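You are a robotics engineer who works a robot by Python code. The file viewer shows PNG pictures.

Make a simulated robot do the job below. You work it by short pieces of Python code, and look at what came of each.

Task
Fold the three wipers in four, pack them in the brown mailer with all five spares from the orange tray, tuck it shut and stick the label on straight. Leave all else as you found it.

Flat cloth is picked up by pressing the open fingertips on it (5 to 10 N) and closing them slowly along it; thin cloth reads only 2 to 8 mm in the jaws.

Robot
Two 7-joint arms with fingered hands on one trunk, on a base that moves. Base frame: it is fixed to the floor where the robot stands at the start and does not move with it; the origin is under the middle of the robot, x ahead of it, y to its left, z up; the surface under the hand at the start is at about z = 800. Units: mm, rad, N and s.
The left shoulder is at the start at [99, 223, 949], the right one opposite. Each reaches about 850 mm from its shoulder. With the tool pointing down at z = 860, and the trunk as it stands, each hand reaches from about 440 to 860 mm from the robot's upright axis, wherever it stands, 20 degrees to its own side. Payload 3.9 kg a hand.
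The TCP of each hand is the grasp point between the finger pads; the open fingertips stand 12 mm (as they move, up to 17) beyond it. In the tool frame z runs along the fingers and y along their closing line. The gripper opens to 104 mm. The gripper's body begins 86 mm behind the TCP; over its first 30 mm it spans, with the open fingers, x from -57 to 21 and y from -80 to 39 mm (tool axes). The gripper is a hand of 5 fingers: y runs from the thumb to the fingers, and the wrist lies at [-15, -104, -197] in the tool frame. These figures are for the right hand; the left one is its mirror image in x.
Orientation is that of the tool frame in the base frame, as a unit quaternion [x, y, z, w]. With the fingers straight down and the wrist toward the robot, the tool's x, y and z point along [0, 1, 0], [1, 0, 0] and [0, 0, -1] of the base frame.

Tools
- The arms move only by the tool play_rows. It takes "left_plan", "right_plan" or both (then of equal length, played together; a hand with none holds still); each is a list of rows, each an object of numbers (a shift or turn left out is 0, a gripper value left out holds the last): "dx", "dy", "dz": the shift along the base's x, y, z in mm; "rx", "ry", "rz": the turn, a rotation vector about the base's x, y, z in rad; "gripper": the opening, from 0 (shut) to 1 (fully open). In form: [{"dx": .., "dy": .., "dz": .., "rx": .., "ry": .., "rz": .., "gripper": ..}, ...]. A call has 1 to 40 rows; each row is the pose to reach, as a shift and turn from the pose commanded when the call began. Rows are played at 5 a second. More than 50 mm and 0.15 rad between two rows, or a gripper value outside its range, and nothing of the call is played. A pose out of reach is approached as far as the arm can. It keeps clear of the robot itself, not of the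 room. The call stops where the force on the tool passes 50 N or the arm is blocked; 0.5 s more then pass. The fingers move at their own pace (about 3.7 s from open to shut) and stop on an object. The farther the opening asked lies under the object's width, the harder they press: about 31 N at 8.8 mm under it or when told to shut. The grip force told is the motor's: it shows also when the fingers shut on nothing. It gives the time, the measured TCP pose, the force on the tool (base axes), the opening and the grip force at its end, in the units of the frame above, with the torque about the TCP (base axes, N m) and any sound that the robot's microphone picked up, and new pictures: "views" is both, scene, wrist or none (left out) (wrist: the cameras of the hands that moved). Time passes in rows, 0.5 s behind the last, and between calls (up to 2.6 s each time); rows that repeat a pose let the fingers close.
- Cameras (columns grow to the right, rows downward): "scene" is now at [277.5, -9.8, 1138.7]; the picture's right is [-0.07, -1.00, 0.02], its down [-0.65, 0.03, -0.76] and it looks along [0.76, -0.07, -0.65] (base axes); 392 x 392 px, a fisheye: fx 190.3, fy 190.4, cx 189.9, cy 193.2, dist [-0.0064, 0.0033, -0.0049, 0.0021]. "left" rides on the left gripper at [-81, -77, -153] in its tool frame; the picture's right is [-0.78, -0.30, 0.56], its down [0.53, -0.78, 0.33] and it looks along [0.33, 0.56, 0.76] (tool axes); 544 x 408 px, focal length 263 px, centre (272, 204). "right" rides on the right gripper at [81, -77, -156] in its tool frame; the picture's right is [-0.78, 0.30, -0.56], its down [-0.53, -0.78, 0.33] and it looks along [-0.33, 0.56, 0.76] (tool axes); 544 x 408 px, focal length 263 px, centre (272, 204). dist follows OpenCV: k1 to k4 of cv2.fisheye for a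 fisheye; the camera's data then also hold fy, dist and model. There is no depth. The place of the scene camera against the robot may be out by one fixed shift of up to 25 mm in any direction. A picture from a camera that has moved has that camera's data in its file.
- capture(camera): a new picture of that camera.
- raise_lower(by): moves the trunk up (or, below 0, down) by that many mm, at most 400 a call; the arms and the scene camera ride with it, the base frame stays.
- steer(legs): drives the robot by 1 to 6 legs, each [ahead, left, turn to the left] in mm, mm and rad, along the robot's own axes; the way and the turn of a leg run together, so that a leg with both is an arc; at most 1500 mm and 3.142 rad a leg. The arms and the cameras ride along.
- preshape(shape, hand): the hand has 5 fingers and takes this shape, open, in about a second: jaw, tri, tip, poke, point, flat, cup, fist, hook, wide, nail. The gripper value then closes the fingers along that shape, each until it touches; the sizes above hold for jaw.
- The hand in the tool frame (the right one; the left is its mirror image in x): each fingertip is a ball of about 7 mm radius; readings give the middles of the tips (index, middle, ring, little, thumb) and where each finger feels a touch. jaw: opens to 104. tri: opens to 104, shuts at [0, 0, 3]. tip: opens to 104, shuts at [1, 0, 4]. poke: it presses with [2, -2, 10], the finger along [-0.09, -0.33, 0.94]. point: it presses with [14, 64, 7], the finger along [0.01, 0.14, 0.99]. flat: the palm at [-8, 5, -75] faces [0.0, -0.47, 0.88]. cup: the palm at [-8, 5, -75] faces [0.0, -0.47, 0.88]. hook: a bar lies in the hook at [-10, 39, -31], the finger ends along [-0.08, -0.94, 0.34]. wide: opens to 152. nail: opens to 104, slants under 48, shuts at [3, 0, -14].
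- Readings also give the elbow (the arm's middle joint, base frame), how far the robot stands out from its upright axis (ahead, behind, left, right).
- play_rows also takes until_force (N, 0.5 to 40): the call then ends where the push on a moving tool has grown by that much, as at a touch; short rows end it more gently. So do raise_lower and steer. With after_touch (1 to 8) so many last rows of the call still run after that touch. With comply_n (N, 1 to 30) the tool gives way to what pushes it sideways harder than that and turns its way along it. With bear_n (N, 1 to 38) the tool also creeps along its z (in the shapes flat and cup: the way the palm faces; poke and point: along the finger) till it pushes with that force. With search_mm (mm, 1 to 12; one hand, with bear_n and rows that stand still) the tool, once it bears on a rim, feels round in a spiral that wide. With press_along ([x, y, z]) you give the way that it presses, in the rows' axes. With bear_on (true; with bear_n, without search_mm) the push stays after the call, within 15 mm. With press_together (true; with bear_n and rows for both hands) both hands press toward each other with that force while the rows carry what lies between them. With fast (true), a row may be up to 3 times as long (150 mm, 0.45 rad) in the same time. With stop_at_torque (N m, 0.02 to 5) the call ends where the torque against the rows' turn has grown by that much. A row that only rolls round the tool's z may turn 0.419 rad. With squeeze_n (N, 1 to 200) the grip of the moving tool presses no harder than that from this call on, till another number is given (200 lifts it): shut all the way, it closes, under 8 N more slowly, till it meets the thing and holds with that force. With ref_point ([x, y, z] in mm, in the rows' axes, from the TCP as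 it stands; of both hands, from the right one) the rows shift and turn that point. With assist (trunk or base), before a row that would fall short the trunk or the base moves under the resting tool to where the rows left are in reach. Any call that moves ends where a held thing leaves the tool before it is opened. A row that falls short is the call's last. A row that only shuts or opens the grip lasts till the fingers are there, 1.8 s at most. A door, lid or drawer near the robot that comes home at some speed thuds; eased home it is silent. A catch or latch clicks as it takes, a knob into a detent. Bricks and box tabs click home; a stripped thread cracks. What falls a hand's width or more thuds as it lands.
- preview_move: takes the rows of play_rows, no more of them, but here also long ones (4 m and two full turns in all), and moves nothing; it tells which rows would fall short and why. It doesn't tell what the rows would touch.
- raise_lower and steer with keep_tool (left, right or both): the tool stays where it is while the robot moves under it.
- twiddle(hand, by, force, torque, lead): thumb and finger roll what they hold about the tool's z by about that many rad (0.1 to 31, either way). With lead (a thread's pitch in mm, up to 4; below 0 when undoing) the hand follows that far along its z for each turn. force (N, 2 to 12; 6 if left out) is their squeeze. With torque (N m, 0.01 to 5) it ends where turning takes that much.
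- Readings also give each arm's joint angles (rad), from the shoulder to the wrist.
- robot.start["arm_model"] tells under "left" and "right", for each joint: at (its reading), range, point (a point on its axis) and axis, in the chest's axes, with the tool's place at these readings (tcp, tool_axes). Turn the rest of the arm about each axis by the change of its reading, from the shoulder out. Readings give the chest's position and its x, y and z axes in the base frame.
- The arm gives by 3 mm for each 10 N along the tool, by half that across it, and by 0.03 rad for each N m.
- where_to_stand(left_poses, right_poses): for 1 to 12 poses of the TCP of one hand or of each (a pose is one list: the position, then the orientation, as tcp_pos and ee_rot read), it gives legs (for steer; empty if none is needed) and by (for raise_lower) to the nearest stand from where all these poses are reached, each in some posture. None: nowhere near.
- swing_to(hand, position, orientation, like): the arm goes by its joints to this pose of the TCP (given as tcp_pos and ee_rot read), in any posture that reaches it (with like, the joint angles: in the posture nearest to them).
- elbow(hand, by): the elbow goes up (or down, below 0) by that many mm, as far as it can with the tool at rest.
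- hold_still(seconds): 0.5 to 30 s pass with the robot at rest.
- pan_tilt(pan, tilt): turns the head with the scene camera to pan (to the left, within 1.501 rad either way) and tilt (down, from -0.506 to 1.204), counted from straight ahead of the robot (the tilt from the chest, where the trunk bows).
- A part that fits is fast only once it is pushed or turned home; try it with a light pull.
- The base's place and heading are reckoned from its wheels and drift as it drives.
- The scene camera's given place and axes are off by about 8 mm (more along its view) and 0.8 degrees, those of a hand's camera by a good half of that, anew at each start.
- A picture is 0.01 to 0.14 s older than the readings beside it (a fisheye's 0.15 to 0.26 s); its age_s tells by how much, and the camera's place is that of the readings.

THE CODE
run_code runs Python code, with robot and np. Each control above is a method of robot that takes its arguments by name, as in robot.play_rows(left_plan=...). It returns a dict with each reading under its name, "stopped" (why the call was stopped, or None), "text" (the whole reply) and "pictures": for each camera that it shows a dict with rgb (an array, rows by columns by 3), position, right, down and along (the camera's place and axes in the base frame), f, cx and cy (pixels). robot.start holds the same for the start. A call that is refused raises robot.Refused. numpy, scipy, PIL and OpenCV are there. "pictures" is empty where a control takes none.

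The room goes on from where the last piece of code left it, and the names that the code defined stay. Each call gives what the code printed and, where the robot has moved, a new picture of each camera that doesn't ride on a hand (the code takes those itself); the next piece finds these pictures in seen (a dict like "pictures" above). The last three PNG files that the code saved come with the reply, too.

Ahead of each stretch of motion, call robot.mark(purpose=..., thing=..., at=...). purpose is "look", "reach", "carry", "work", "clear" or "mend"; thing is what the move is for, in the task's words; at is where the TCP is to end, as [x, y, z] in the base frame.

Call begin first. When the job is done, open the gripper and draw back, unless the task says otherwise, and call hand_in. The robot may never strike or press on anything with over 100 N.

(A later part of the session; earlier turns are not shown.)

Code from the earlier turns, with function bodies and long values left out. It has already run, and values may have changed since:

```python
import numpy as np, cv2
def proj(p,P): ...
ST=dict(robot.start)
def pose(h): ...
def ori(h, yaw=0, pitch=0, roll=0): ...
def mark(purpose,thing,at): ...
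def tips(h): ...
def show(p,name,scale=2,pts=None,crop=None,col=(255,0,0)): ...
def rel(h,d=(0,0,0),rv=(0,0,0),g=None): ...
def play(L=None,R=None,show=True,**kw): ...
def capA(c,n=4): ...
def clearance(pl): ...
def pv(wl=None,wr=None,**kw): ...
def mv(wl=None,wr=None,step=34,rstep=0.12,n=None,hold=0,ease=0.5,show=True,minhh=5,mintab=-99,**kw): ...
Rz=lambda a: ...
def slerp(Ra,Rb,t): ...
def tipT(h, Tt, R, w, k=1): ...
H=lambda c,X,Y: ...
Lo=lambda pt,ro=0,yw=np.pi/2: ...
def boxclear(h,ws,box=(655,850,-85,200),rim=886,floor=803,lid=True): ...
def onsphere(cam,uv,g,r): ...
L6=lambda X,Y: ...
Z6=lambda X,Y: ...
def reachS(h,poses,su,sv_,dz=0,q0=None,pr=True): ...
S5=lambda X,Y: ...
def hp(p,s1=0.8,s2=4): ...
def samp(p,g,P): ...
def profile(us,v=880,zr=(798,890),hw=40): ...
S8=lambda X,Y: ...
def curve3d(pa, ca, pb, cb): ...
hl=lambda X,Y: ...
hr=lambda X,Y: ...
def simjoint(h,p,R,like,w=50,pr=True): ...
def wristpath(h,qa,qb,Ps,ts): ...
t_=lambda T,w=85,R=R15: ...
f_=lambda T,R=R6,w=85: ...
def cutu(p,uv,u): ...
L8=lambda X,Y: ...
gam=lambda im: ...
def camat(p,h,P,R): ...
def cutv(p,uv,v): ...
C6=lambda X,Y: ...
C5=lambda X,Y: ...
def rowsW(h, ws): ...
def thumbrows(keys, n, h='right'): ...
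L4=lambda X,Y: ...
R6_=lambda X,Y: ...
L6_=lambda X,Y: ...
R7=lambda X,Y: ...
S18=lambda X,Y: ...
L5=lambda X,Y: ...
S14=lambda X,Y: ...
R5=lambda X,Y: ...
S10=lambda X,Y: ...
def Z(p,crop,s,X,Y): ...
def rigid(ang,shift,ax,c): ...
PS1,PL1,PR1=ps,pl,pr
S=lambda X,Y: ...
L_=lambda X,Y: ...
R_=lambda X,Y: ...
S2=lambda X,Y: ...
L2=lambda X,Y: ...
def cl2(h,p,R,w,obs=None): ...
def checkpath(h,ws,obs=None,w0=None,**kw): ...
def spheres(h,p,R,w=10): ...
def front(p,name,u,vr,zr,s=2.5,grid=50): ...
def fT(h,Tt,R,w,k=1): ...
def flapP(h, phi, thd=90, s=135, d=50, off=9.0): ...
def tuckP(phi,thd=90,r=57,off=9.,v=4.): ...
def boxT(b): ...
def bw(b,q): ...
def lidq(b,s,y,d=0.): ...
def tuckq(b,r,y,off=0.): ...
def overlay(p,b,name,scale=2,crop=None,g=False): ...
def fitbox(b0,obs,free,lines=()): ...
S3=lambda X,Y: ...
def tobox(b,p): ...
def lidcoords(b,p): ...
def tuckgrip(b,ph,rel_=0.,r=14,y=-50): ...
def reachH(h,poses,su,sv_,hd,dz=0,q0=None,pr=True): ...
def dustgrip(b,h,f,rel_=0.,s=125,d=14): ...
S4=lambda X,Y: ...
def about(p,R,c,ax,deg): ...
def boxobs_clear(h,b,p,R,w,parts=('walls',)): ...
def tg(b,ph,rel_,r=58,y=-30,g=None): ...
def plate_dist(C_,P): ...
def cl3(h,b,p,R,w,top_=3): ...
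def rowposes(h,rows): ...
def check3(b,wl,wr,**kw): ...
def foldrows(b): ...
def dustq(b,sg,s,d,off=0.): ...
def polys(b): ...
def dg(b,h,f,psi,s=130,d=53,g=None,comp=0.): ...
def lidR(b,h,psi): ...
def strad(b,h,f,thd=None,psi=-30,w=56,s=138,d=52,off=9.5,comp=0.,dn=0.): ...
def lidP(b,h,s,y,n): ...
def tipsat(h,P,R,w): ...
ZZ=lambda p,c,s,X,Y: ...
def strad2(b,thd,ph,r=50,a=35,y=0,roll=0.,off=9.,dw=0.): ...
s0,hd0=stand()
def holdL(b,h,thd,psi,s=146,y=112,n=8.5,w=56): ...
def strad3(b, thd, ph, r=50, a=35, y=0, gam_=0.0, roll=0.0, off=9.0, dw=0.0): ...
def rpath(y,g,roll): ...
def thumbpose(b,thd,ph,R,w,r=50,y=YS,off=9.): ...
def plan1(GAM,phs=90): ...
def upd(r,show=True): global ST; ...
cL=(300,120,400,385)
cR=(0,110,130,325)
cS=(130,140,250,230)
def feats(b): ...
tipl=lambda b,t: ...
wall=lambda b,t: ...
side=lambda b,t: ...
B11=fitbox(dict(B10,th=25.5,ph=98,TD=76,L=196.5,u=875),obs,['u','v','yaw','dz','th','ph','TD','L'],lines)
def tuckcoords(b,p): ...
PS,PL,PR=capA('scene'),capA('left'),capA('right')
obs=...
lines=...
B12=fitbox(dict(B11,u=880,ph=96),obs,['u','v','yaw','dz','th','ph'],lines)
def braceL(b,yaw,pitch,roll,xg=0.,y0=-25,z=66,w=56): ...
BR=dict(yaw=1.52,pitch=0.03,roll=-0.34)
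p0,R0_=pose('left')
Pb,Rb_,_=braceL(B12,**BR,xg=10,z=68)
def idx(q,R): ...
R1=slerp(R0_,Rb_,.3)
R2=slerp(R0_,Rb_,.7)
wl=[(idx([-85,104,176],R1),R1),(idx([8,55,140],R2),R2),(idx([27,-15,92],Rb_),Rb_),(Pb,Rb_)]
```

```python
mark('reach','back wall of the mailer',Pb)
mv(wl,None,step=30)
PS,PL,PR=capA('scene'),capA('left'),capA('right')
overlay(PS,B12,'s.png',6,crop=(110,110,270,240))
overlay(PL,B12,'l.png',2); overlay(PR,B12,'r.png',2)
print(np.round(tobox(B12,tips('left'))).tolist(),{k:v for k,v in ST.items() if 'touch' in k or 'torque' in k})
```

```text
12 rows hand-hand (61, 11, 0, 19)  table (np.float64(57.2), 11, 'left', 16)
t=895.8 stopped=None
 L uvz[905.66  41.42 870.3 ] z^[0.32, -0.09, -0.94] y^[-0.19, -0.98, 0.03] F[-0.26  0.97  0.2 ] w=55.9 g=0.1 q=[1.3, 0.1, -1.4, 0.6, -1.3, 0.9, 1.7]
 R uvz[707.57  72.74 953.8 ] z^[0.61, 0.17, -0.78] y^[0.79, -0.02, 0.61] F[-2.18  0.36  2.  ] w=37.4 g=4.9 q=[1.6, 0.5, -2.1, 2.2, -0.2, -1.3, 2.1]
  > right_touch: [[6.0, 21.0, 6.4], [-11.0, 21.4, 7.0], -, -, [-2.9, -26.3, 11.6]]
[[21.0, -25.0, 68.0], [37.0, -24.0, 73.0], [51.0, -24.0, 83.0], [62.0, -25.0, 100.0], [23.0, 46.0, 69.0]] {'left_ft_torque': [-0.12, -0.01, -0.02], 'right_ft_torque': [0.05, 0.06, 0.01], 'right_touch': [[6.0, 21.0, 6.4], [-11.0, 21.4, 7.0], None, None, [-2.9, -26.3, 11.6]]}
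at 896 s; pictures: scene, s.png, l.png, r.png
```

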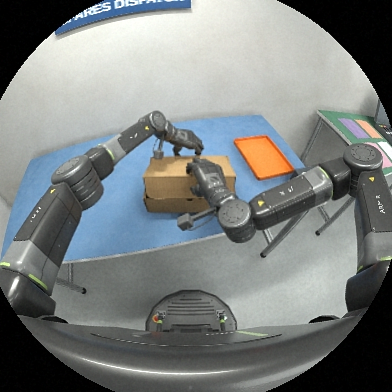

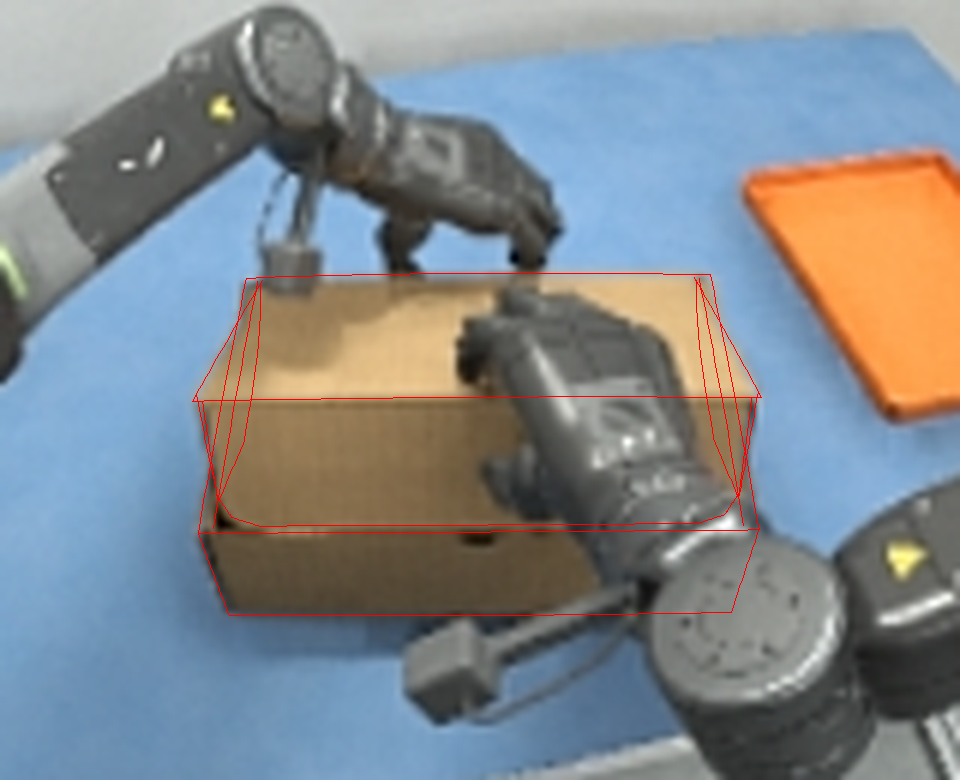

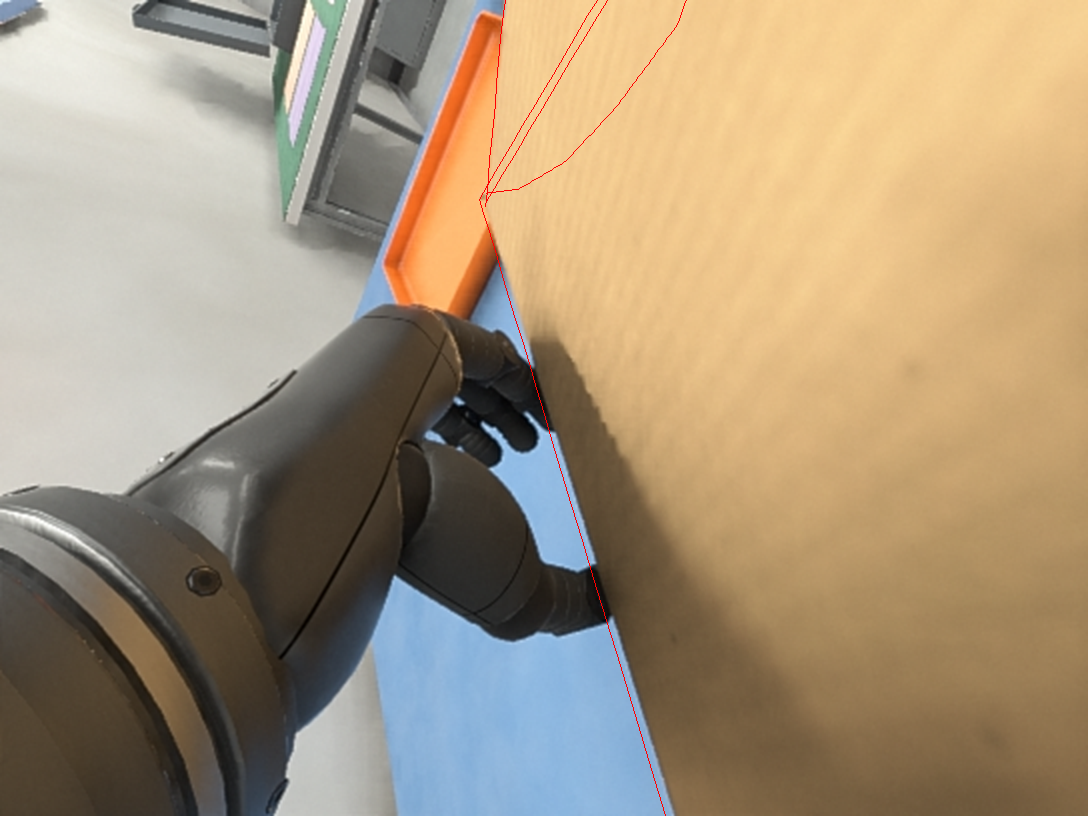

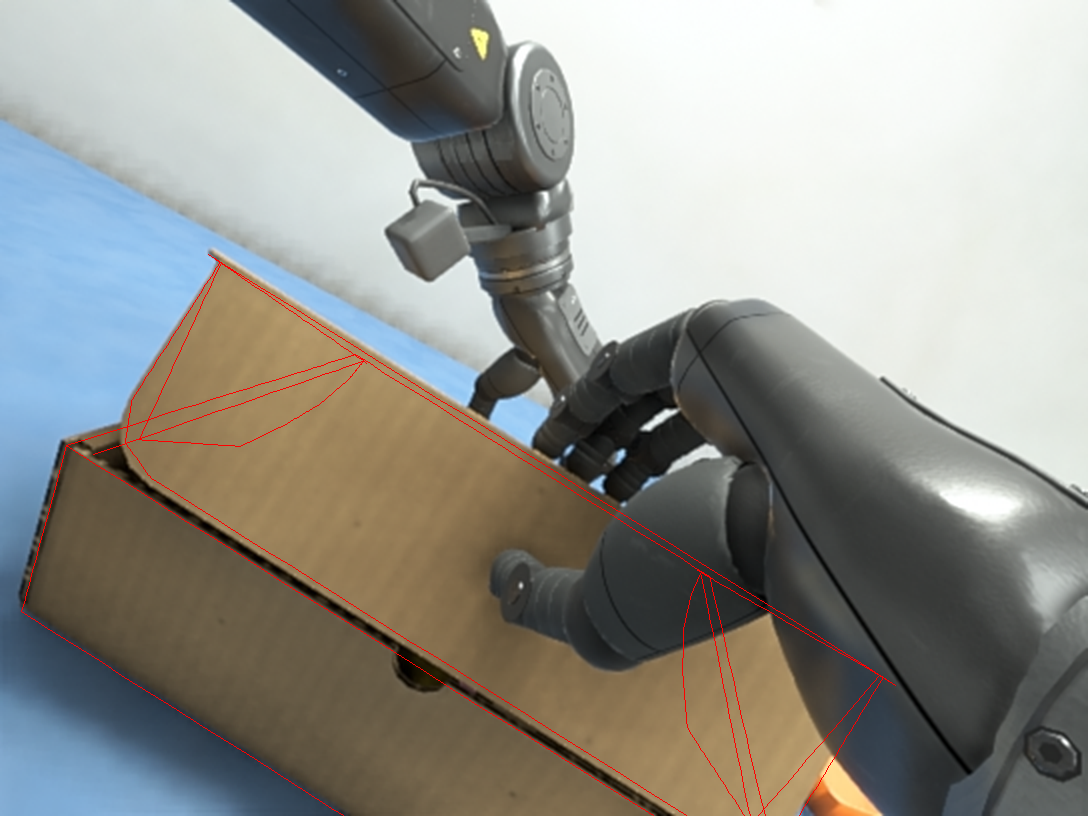

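```python
Rb12,_=boxT(B12); ex=Rb12[:,0]
p0,R0_=pose('left'); ws=[(p0-ex*d,R0_,None) for d in (5,9,13,16)]
mark('work','mailer, against its tuck flap',ws[-1][0])
play(rowsW('left',ws),None,until_force=15)
PS,PL,PR=capA('scene'),capA('left'),capA('right')
B13=dict(B12,u=B12['u']-8*ex[0],v=B12['v']-8*ex[1],ph=109,th=25.5)
overlay(PS,B13,'s.png',8,crop=cS)
overlay(PL,B13,'l.png',2); overlay(PR,B13,'r.png',2)
print(np.round(tobox(B13,tips('left'))).tolist(),{k:v for k,v in ST.items() if 'touch' in k or 'torque' in k})
```

```text
t=897.2 stopped=None
 L uvz[894.76  45.65 872.4 ] z^[0.33, -0.09, -0.94] y^[-0.18, -0.98, 0.03] F[ 9.55 -2.12  2.7 ] w=57.5 g=0.1 q=[1.3, 0.2, -1.4, 0.8, -1.3, 0.8, 1.9]
 R uvz[707.21  73.09 953.4 ] z^[0.6, 0.17, -0.78] y^[0.79, -0.02, 0.61] F[-4.38  1.43  1.9 ] w=37.1 g=5.4 q=[1.6, 0.5, -2.1, 2.2, -0.2, -1.3, 2.1]
  > left_touch: [[-10.9, 42.4, -15.3], -, -, -, [-6.2, -42.8, -16.0]]
  > right_touch: [[6.1, 19.5, 7.8], -, -, -, [-2.8, -24.8, 10.8]]
[[20.0, -25.0, 71.0], [34.0, -22.0, 75.0], [48.0, -22.0, 85.0], [58.0, -23.0, 102.0], [21.0, 48.0, 71.0]] {'left_ft_torque': [-0.09, 0.11, 0.21], 'right_ft_torque': [0.07, 0.08, -0.01], 'left_touch': [[-10.9, 42.4, -15.3], None, None, None, [-6.2, -42.8, -16.0]], 'right_touch': [[6.1, 19.5, 7.8], None, None, None, [-2.8, -24.8, 10.8]]}
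at 897 s; pictures: scene, s.png, l.png, r.png
```

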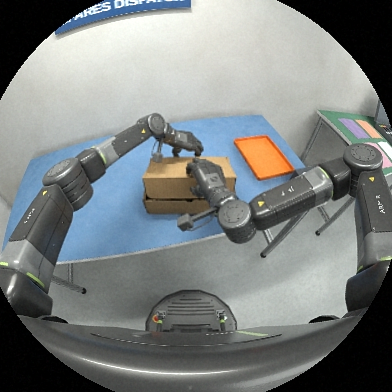

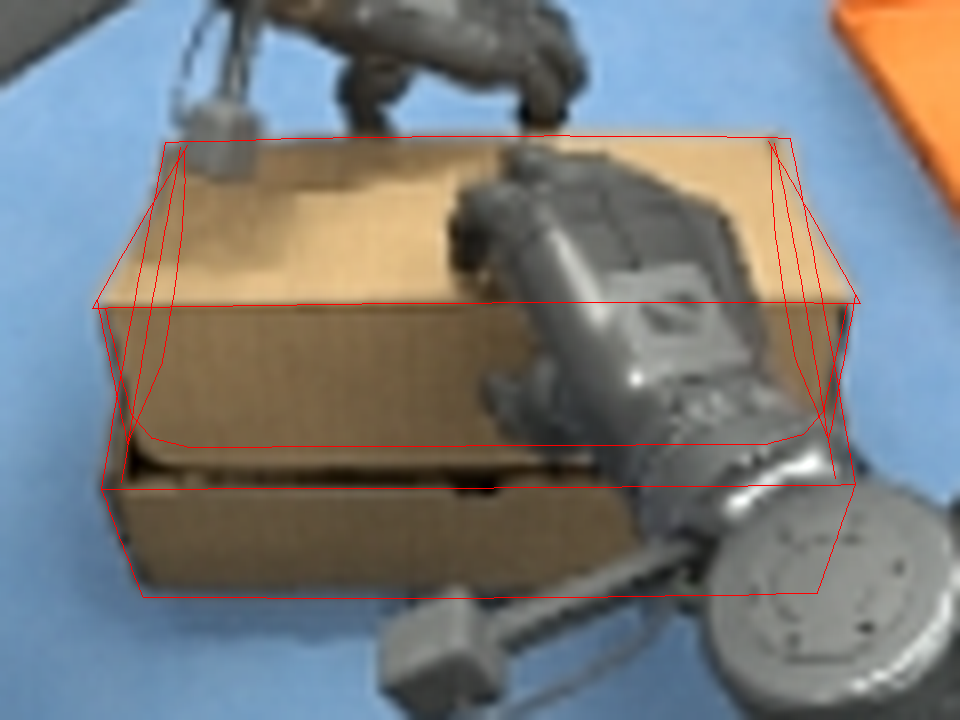

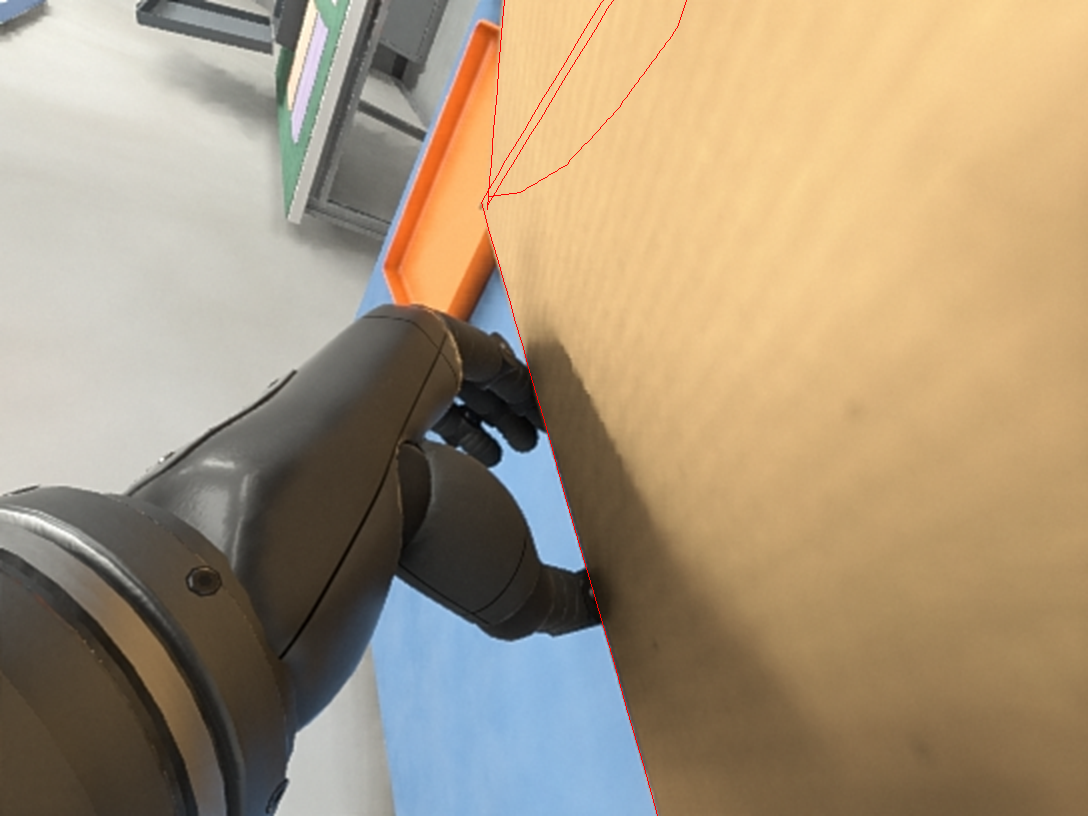

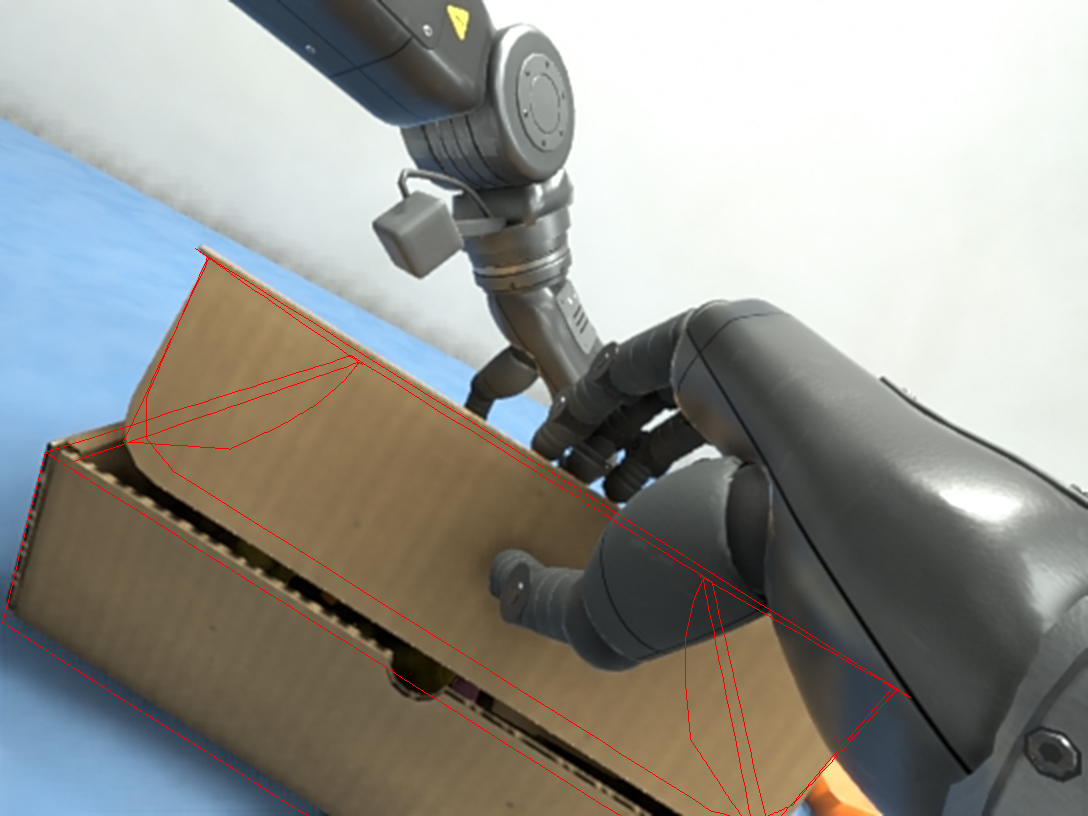

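```python
show(PR,'r.png',5,crop=cR); show(PS,'s.png',8,crop=cS); cR2=(160,290,400,408); show(PR,'l.png',5,crop=cR2)
```

```text
at 897 s; pictures: r.png, s.png, l.png
```

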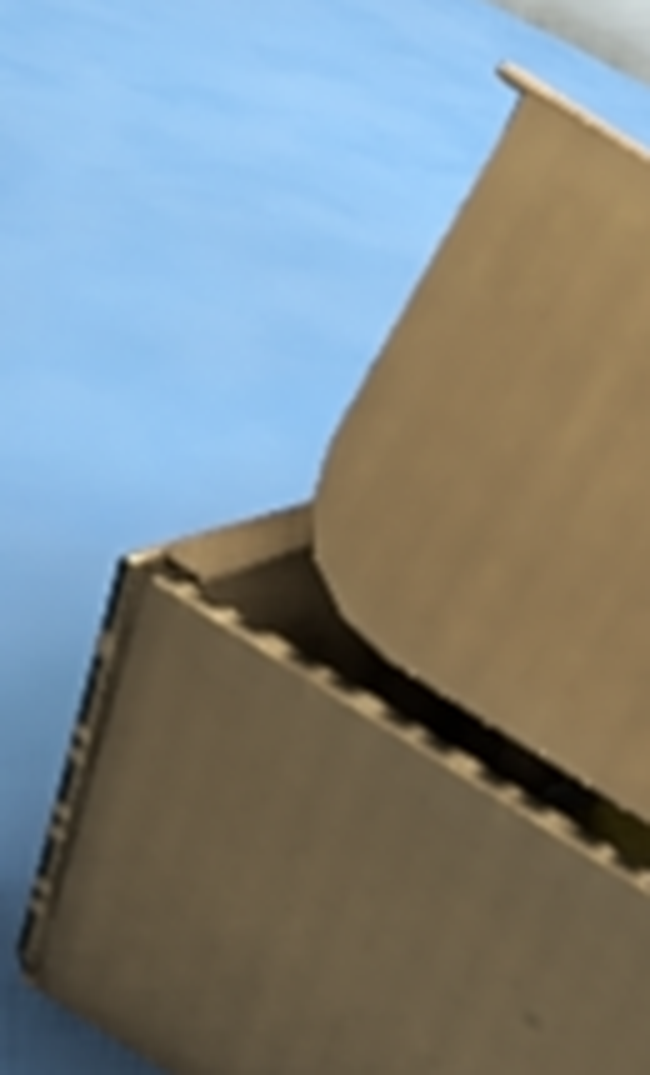

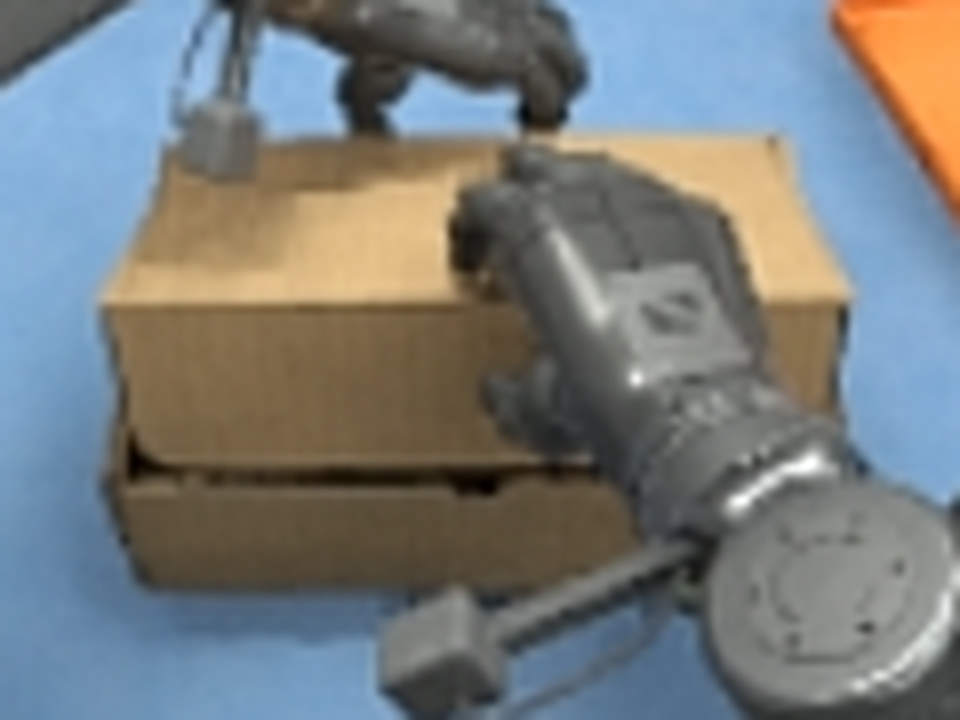

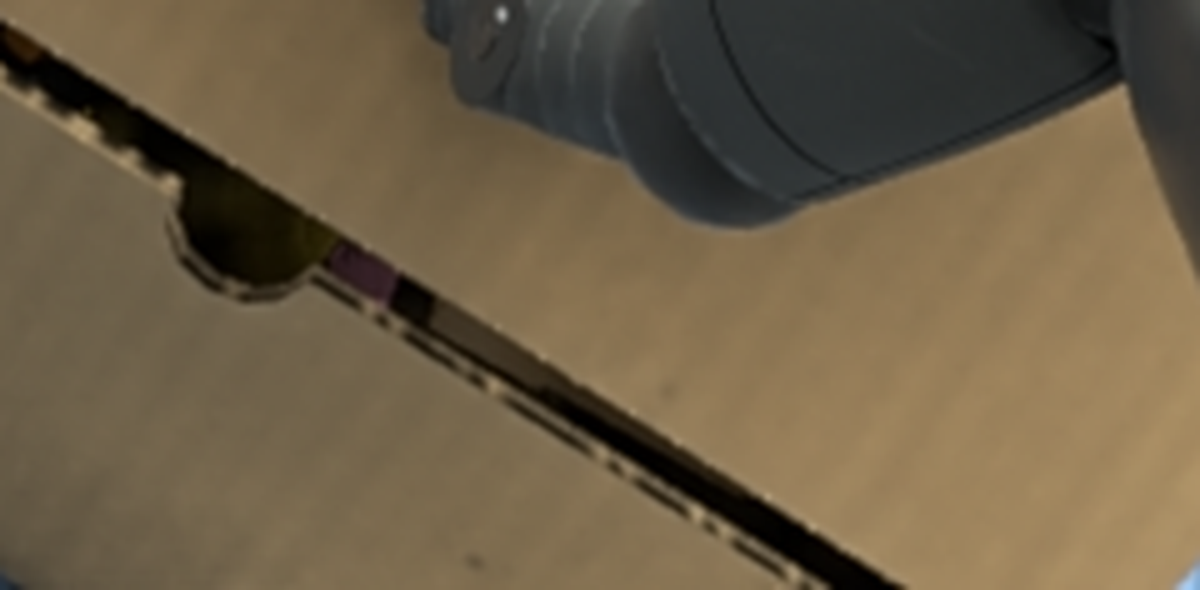

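```python
obs=[('rimFL',ZZ(PR,cR,5,120,556)),('botFL',ZZ(PR,cR,5,18,966)),('lidL',ZZ(PR,cR,5,498,68)),
     ('lidL',ZZ(PS,cS,8,100,304)),('lidR',ZZ(PS,cS,8,854,296)),('botFL',ZZ(PS,cS,8,138,586))]
hinge=lambda b,t: np.array([1.5,140-280*t,88.5])
lines=[(tipl,ZZ(PR,cR,5,385,655)),(tipl,ZZ(PR,cR,5,640,815)),(tipl,ZZ(PR,cR2,5,890,578)),(wall,ZZ(PR,cR,5,160,584)),(wall,ZZ(PR,cR,5,640,888)),(wall,ZZ(PR,cR2,5,790,584)),(side,ZZ(PR,cR,5,345,415)),(side,ZZ(PR,cR,5,500,140)),
       (hinge,H(PL,500,276)),(hinge,H(PL,657,810))]
B13=fitbox(dict(B13,ph=103),obs,['u','v','yaw','th','ph'],lines)
print('thumb',tuckcoords(B13,tips('right')[4]),'tip in box',np.round(tuckq(B13,B13['TD'],0,1.5),1))
print([lidcoords(B13,t).tolist() for t in tips('right')])
```

```text
{'u': 875.0, 'v': 38.5, 'yaw': -13.7, 'th': 25.1, 'ph': 102.0, 'fl': 88.0, 'fr': 88.0, 'dz': -2.4, 'TD': 76.1, 'L': 195.1}
[0.7, 1.2, -0.9, 2.3, -0.1, -0.2, -1.3, -0.3, 0.8, 0.2, -0.2, 0.4, 0.3, 0.0, -0.3, 0.4, 0.4, -0.7, 0.1, -0.9, 1.0, 4.7]
thumb [33.8 -7.8  5.1] tip in box [-195.8    0.    96.4]
[[172.3, 4.9, 9.8], [165.0, -10.9, 9.6], [163.6, -26.9, 10.7], [167.8, -46.0, 17.4], [193.4, -7.8, -34.2]]
at 897 s; pictures: none, as the robot has not moved
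```

```python
Rb13,_=boxT(B13); ex=Rb13[:,0]; d=ex*5.6+np.array([0,0,-1.6])
mark('work','tuck flap of the mailer',pose('right')[0]+d)
play([rel('left',-ex*1),rel('left',-ex*2)],[rel('right',d*.5),rel('right',d)])
PS,PL,PR=capA('scene'),capA('left'),capA('right')
show(PR,'r.png',5,crop=cR); show(PS,'s.png',8,crop=cS); show(PR,'l.png',5,crop=cR2)
```

```text
t=898.1 stopped=None
 L uvz[892.31  45.16 872.9 ] z^[0.32, -0.09, -0.94] y^[-0.17, -0.98, 0.03] F[10.03 -3.87  2.5 ] w=46.6 g=2.8 q=[1.3, 0.2, -1.4, 0.8, -1.4, 0.8, 1.9]
 R uvz[711.56  71.85 951.9 ] z^[0.6, 0.17, -0.78] y^[0.79, -0.02, 0.61] F[-5.12  1.61  1.9 ] w=36.7 g=4.5 q=[1.6, 0.5, -2.1, 2.2, -0.2, -1.3, 2.1]
  > left_touch: [[-11.6, 39.8, -14.8], -, -, -, [-5.9, -36.3, -16.4]]
  > right_touch: [[6.0, 18.6, 7.2], -, -, -, [-0.1, -22.5, 8.6]]
at 898 s; pictures: scene, r.png, s.png, l.png
```

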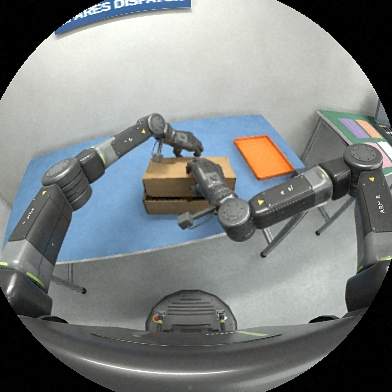

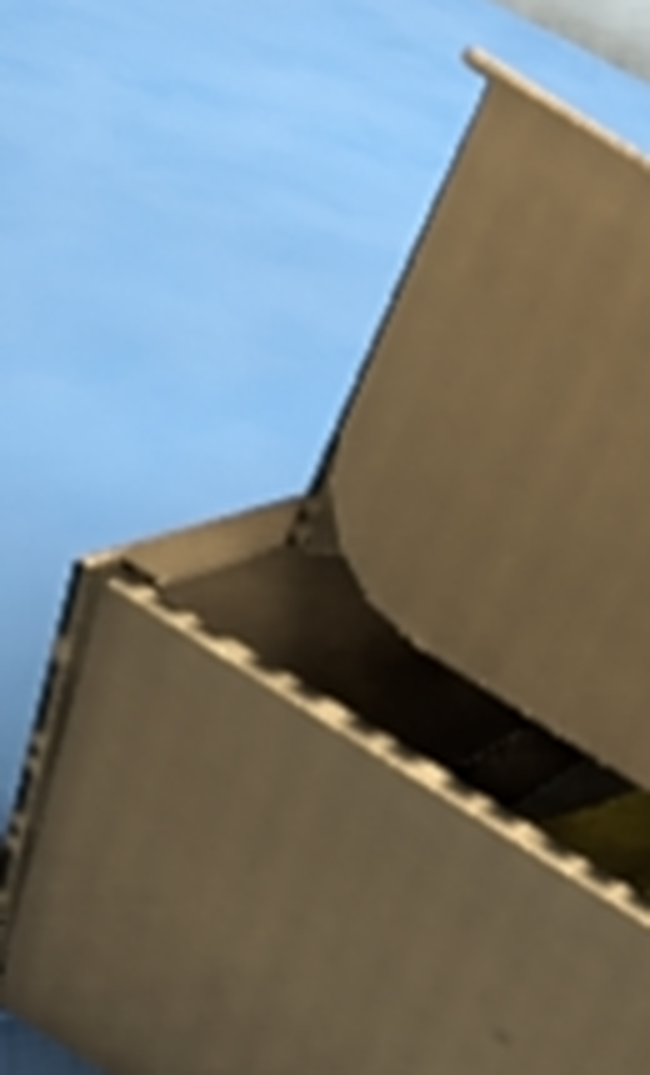

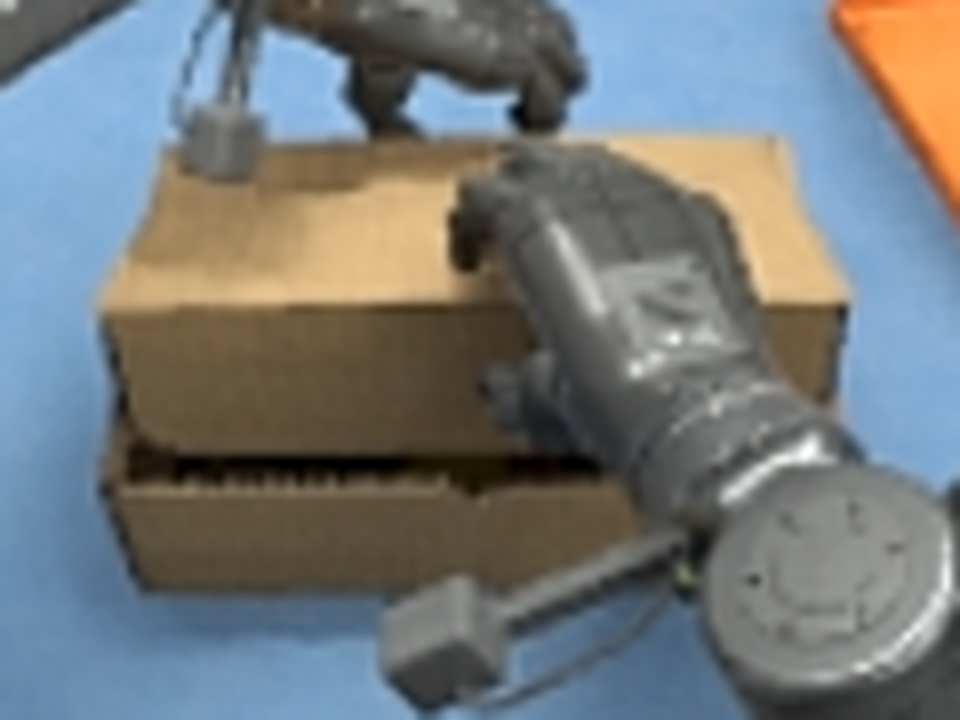

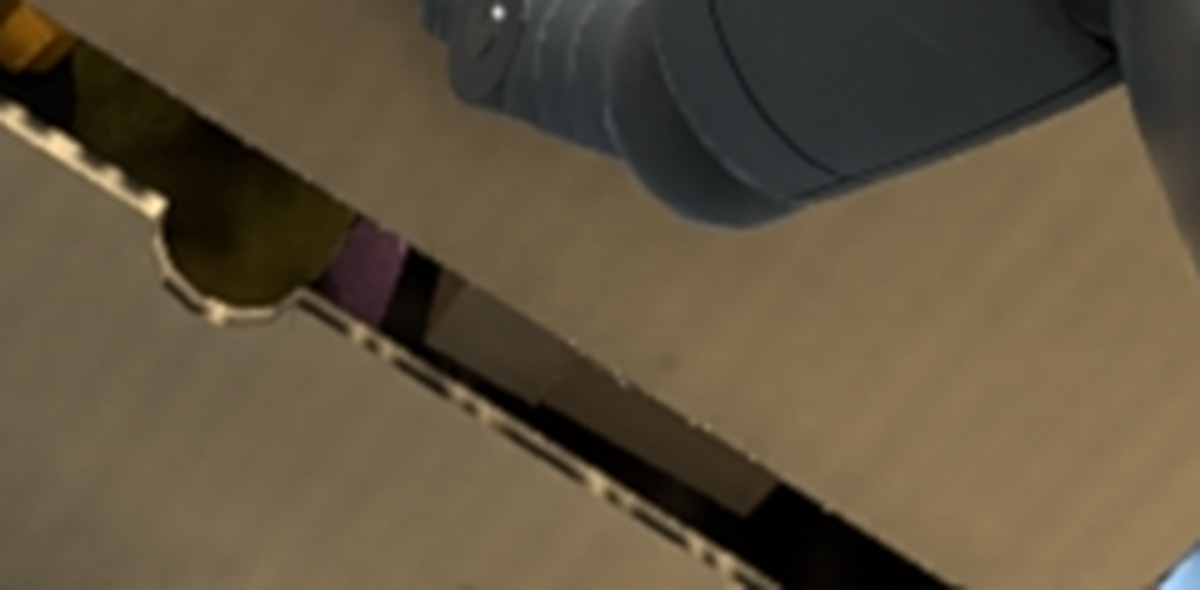

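```python
obs=[('rimFL',ZZ(PR,cR,5,76,562)),('lidL',ZZ(PR,cR,5,464,52)),('lidL',ZZ(PS,cS,8,98,308)),('lidR',ZZ(PS,cS,8,852,298)),('botFL',ZZ(PS,cS,8,138,590))]
lines=[(tipl,ZZ(PR,cR,5,415,645)),(tipl,ZZ(PR,cR,5,640,785)),(tipl,ZZ(PR,cR2,5,940,578)),(wall,ZZ(PR,cR,5,115,588)),(wall,ZZ(PR,cR,5,640,920)),(wall,ZZ(PR,cR2,5,742,584))]
B14=fitbox(dict(B13,ph=112),obs,['u','v','yaw','th','ph'],lines)
print('thumb',tuckcoords(B14,tips('right')[4]),'tip in box',np.round(tuckq(B14,B14['TD'],0,1.5),1)); print([lidcoords(B14,t).tolist() for t in tips('right')])
Rb14,_=boxT(B14); ex,ey=Rb14[:,0],Rb14[:,1]; hc=bw(B14,lidq(B14,0,0)); p0,R0_=pose('right'); t0=B14['th']
Rf=Rz(np.radians(B14['yaw']))@ori('right',0.32,0.6,0)
ws=[about(p0,R0_,hc,ey,t-t0)+(None,) for t in (23.2,21.2,19.2,17.8)]
Rm=ws[-1][1]; sI,yI,_=lidcoords(B14,tips('right')[0])
for t,w,f in ((17.3,41,.05),(16.9,46,.12),(16.4,51,.2),(15.8,56,.3),(14.8,60,.42),(12.5,60,.55),(9.5,60,.7),(6.5,60,.83),(3.8,60,.94),(1.5,60,1),(0,60,1),(-1.2,60,1),(-2.2,60,1)):
    R=slerp(Rm,Rf,f); ws.append((tipT('right',bw(B14,lidq(dict(B14,th=t),sI+3*f,yI,8.8)),R,w,0),R,w))
for P,R,w in ws: print(np.round(P,1),w,'thumb',np.round(tobox(B14,tipsat('right',P,R,w or 36.7)[3])),boxobs_clear('right',B14,P,R,w or 36.7)[0])
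rowsR=rowsW('right',ws)
rowsL=[rel('left',ex*d) for d in [0,0,0,0,1.5,3.5,5.5,7,8.5,10,11,12,12,12,12,12,12]]
print(robot.preview_move(right_plan=rowsR,left_plan=rowsL)['text'][:100], clearance(dict(right_plan=rowsR,left_plan=rowsL)))
```

```text
{'u': 874.4, 'v': 39.8, 'yaw': -13.4, 'th': 25.2, 'ph': 109.7, 'fl': 88.0, 'fr': 88.0, 'dz': -2.4, 'TD': 76.1, 'L': 195.1}
[0.1, 0.8, -0.4, -0.1, -1.4, -0.5, 0.8, -0.2, -0.3, 0.3, 0.1, -0.1, 0.0, 0.3, 0.5, -0.2]
thumb [33.8 -7.2  3.1] tip in box [-185.7    0.    94.8]
[[166.8, 4.3, 10.5], [159.5, -11.5, 10.3], [158.2, -27.5, 11.3], [162.3, -46.6, 18.0], [187.0, -7.2, -32.9]]
[709.4  72.4 946.2] None thumb [-186.  -10.  129.] ('front', (34, 16))
[707.5  72.8 940.3] None thumb [-187.  -10.  123.] ('front', (27, 16))
[705.7  73.3 934.3] None thumb [-189.  -10.  116.] ('front', (21, 16))
[704.6  73.5 930.1] None thumb [-189.  -10.  111.] ('front', (16, 16))
[701.2  73.9 926.1] 41 thumb [-194.  -11.  106.] ('front', (10, 16))
[698.6  73.8 923.6] 46 thumb [-199.  -12.  102.] ('front', (6, 16))
[695.8  73.8 921. ] 51 thumb [-203.  -14.   98.] ('front', (3, 16))
[692.7  73.7 918.3] 56 thumb [-209.  -15.   94.] ('front', (3, 16))
[689.5  73.7 915. ] 60 thumb [-214.  -17.   90.] ('front', (6, 16))
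[686.8  73.9 909.4] 60 thumb [-217.  -18.   85.] ('front', (9, 16))
[683.7  74.1 901.9] 60 thumb [-220.  -19.   78.] ('front', (13, 16))
[681.3  74.3 894.1] 60 thumb [-223.  -20.   71.] ('front', (16, 16))
[679.5  74.4 886.9] 60 thumb [-225.  -21.   65.] ('front', (18, 16))
[678.5  74.5 880.5] 60 thumb [-227.  -21.   59.] ('front', (19, 16))
[678.2  74.6 876.1] 60 thumb [-227.  -21.   54.] ('front', (19, 12))
[678.1  74.6 872.5] 60 thumb [-227.  -21.   51.] ('front', (18, 12))
[678.   74.6 869.6] 60 thumb [-227.  -21.   48.] ('front', (18, 12))
every row is in reach
left fingertips at the last pose, as now bent (base frame): [[882.0, -129.0, 8 hand-hand (58, 0, 0, 19)  table (np.float64(37.0), 16, 'right', 16)
at 898 s; pictures: scene
```

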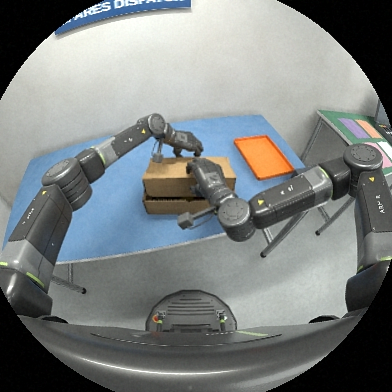

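```python
ws=[about(p0,R0_,hc,ey,t-t0)+(None,) for t in (23.4,21.6,19.8,18.6)]
Rm=ws[-1][1]
for t,w,f in ((18.3,41,.08),(18.0,46,.18),(17.7,51,.28),(17.3,56,.38),(16.3,60,.5),(13.8,60,.62),(10.5,60,.75),(7,60,.86),(4,60,.95),(1.6,60,1),(0,60,1),(-1.2,60,1),(-2.2,60,1)):
    R=slerp(Rm,Rf,f); ws.append((tipT('right',bw(B14,lidq(dict(B14,th=t),sI+4*f,yI,8.8)),R,w,0),R,w))
print([boxobs_clear('right',B14,P,R,w or 36.7)[0][1][0] for P,R,w in ws])
rowsR=rowsW('right',ws)
mark('work','lid of the mailer',ws[-3][0])
r=play(rowsL,rowsR,until_force=13)
PS,PL,PR=capA('scene'),capA('left'),capA('right')
B15=dict(B14,th=0,ph=90)
overlay(PS,B15,'s.png',8,crop=cS)
show(PL,'l.png',2); overlay(PR,B15,'r.png',2)
print([lidcoords(B15,t).tolist() for t in tips('right')],{k:v for k,v in ST.items() if 'touch' in k or 'torque' in k})
```

```text
[35, 29, 23, 19, 14, 10, 8, 7, 8, 10, 13, 17, 19, 20, 18, 17, 17]
t=902.8 stopped=None
 L uvz[899.95  42.94 870.7 ] z^[0.32, -0.09, -0.94] y^[-0.19, -0.98, 0.03] F[-0.7  0.6 -0.1] w=56.4 g=0.0 q=[1.3, 0.1, -1.4, 0.7, -1.3, 0.9, 1.8]
 R uvz[679.5   74.14 871.3 ] z^[0.57, 0.05, -0.82] y^[0.82, 0.07, 0.57] F[-0.05 -0.31  3.2 ] w=58.7 g=0.1 q=[1.4, 0.4, -2.2, 2.1, -0.3, -1.4, 2.0]
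  > right_touch: [[6.4, 31.9, 8.8], [-11.9, 36.9, 11.9], -, -, -]
[[169.9, 4.0, 4.4], [162.2, -11.9, 5.1], [158.9, -27.1, 7.4], [159.2, -44.6, 19.6], [225.4, -21.1, -37.8]] {'left_ft_torque': [-0.09, -0.07, 0.02], 'right_ft_torque': [-0.03, -0.18, 0.02], 'right_touch': [[6.4, 31.9, 8.8], [-11.9, 36.9, 11.9], None, None, None]}
at 903 s; pictures: scene, s.png, l.png, r.png
```

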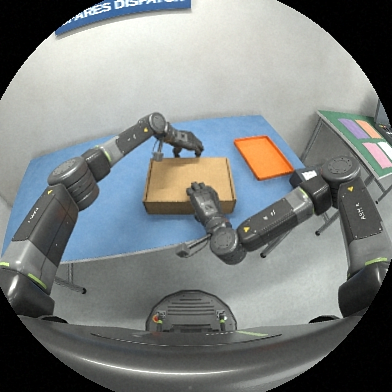

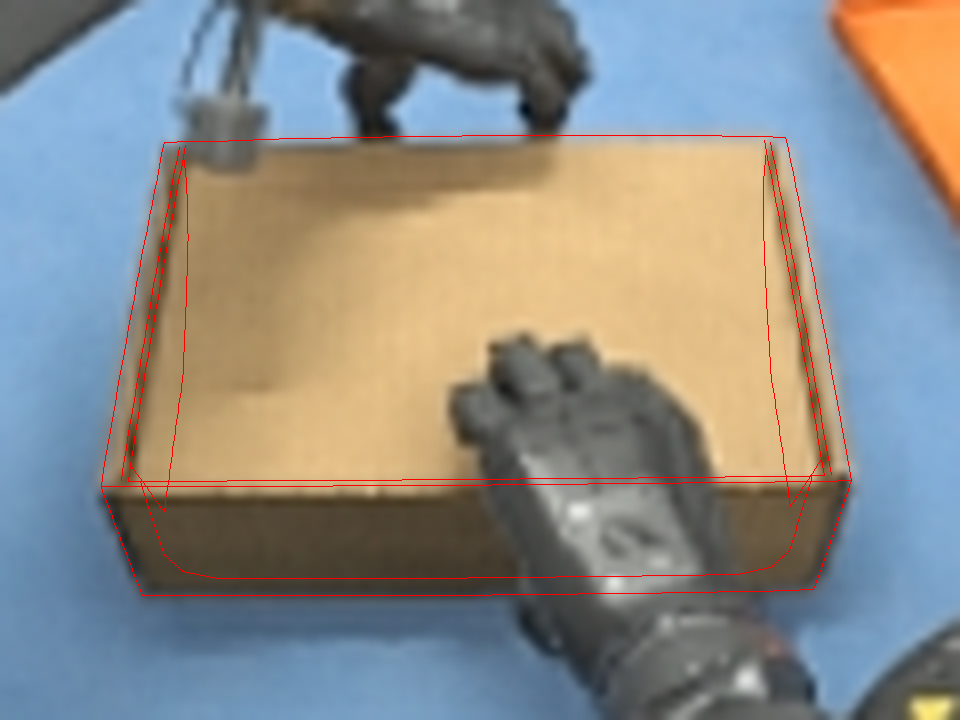

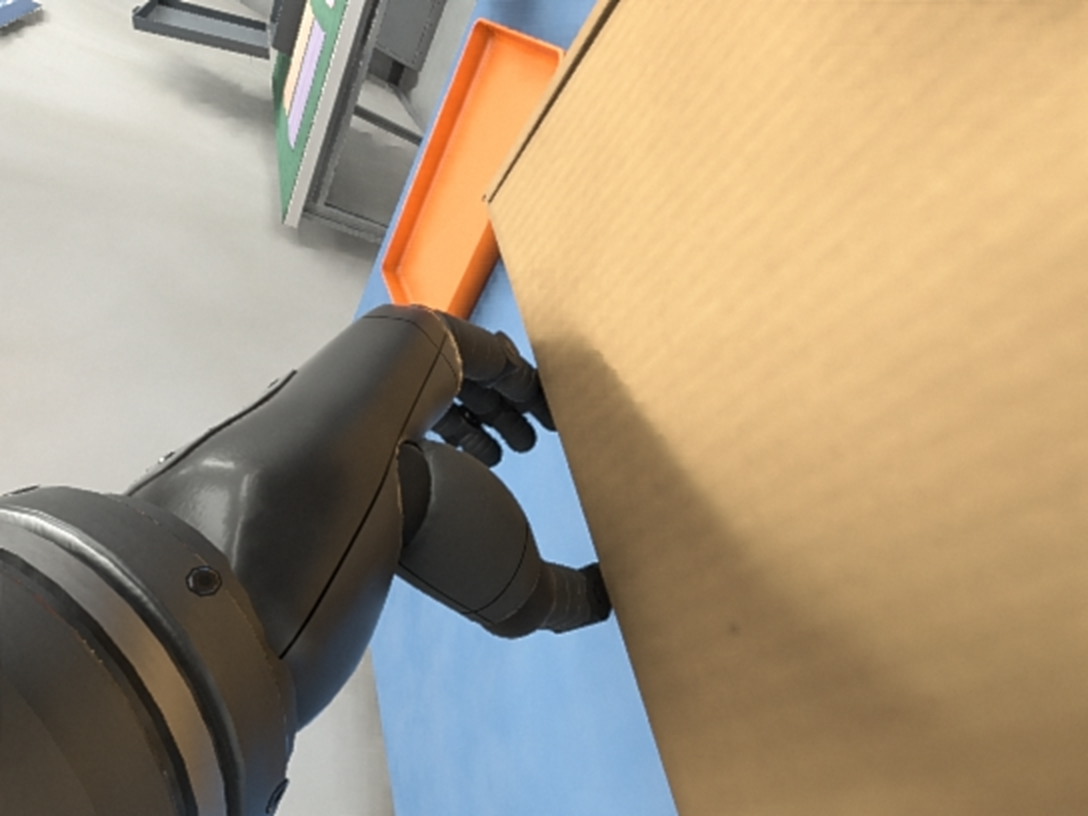

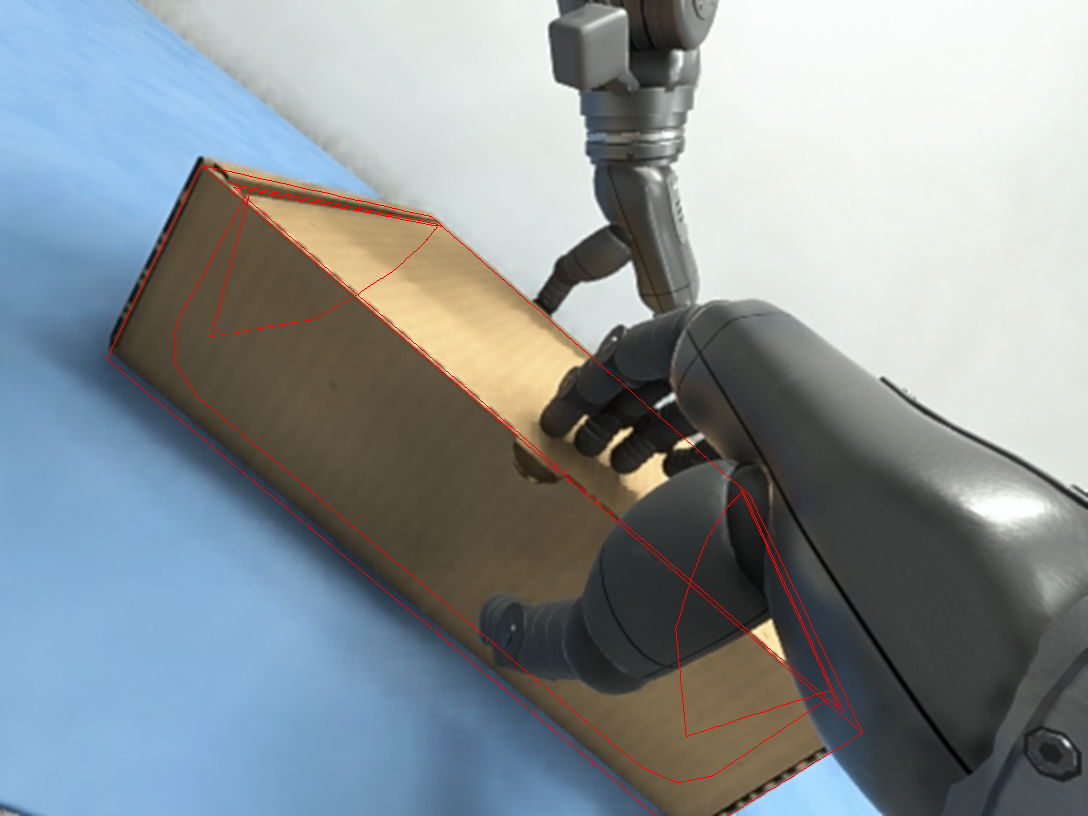

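```python
pts=np.array([[690,-428,885.]])
for nm,p in (('PS1',PS1),('PR1',PR1),('PL1',PL1)): print(nm,np.round(p['position'] if 'position' in p else 0),proj(p,pts),p['rgb'].shape)
print(PS1.keys())
def around(p,P,rad,name,scale):
    q=proj(p,np.array([P],float))[0]; c=(int(max(0,q[0]-rad)),int(max(0,q[1]-rad)),int(min(p['rgb'].shape[1],q[0]+rad)),int(min(p['rgb'].shape[0],q[1]+rad))); show(p,name,scale,crop=c); return c
for p,n_ in ((PS1,'s.png'),(PR1,'r.png'),(PL1,'l.png')):
    try: print(around(p,pts[0],60,n_,8))
    except Exception as e: print(n_,e)
```

```text
PS1 [ 432.  -60. 1363.] [[303.92 215.83]] (392, 392, 3)
PR1 [ 719. -564. 1078.] [[ 19.39 161.72]] (408, 544, 3)
PL1 [ 545.  368. 1143.] [[521.09  96.03]] (408, 544, 3)
dict_keys(['position', 'right', 'down', 'along', 'f', 'cx', 'cy', 'fy', 'dist', 'model', 'age_s', 'rgb', 'cam', 'raw'])
(243, 155, 363, 275)
(0, 101, 79, 221)
(461, 36, 544, 156)
at 903 s; pictures: s.png, r.png, l.png
```

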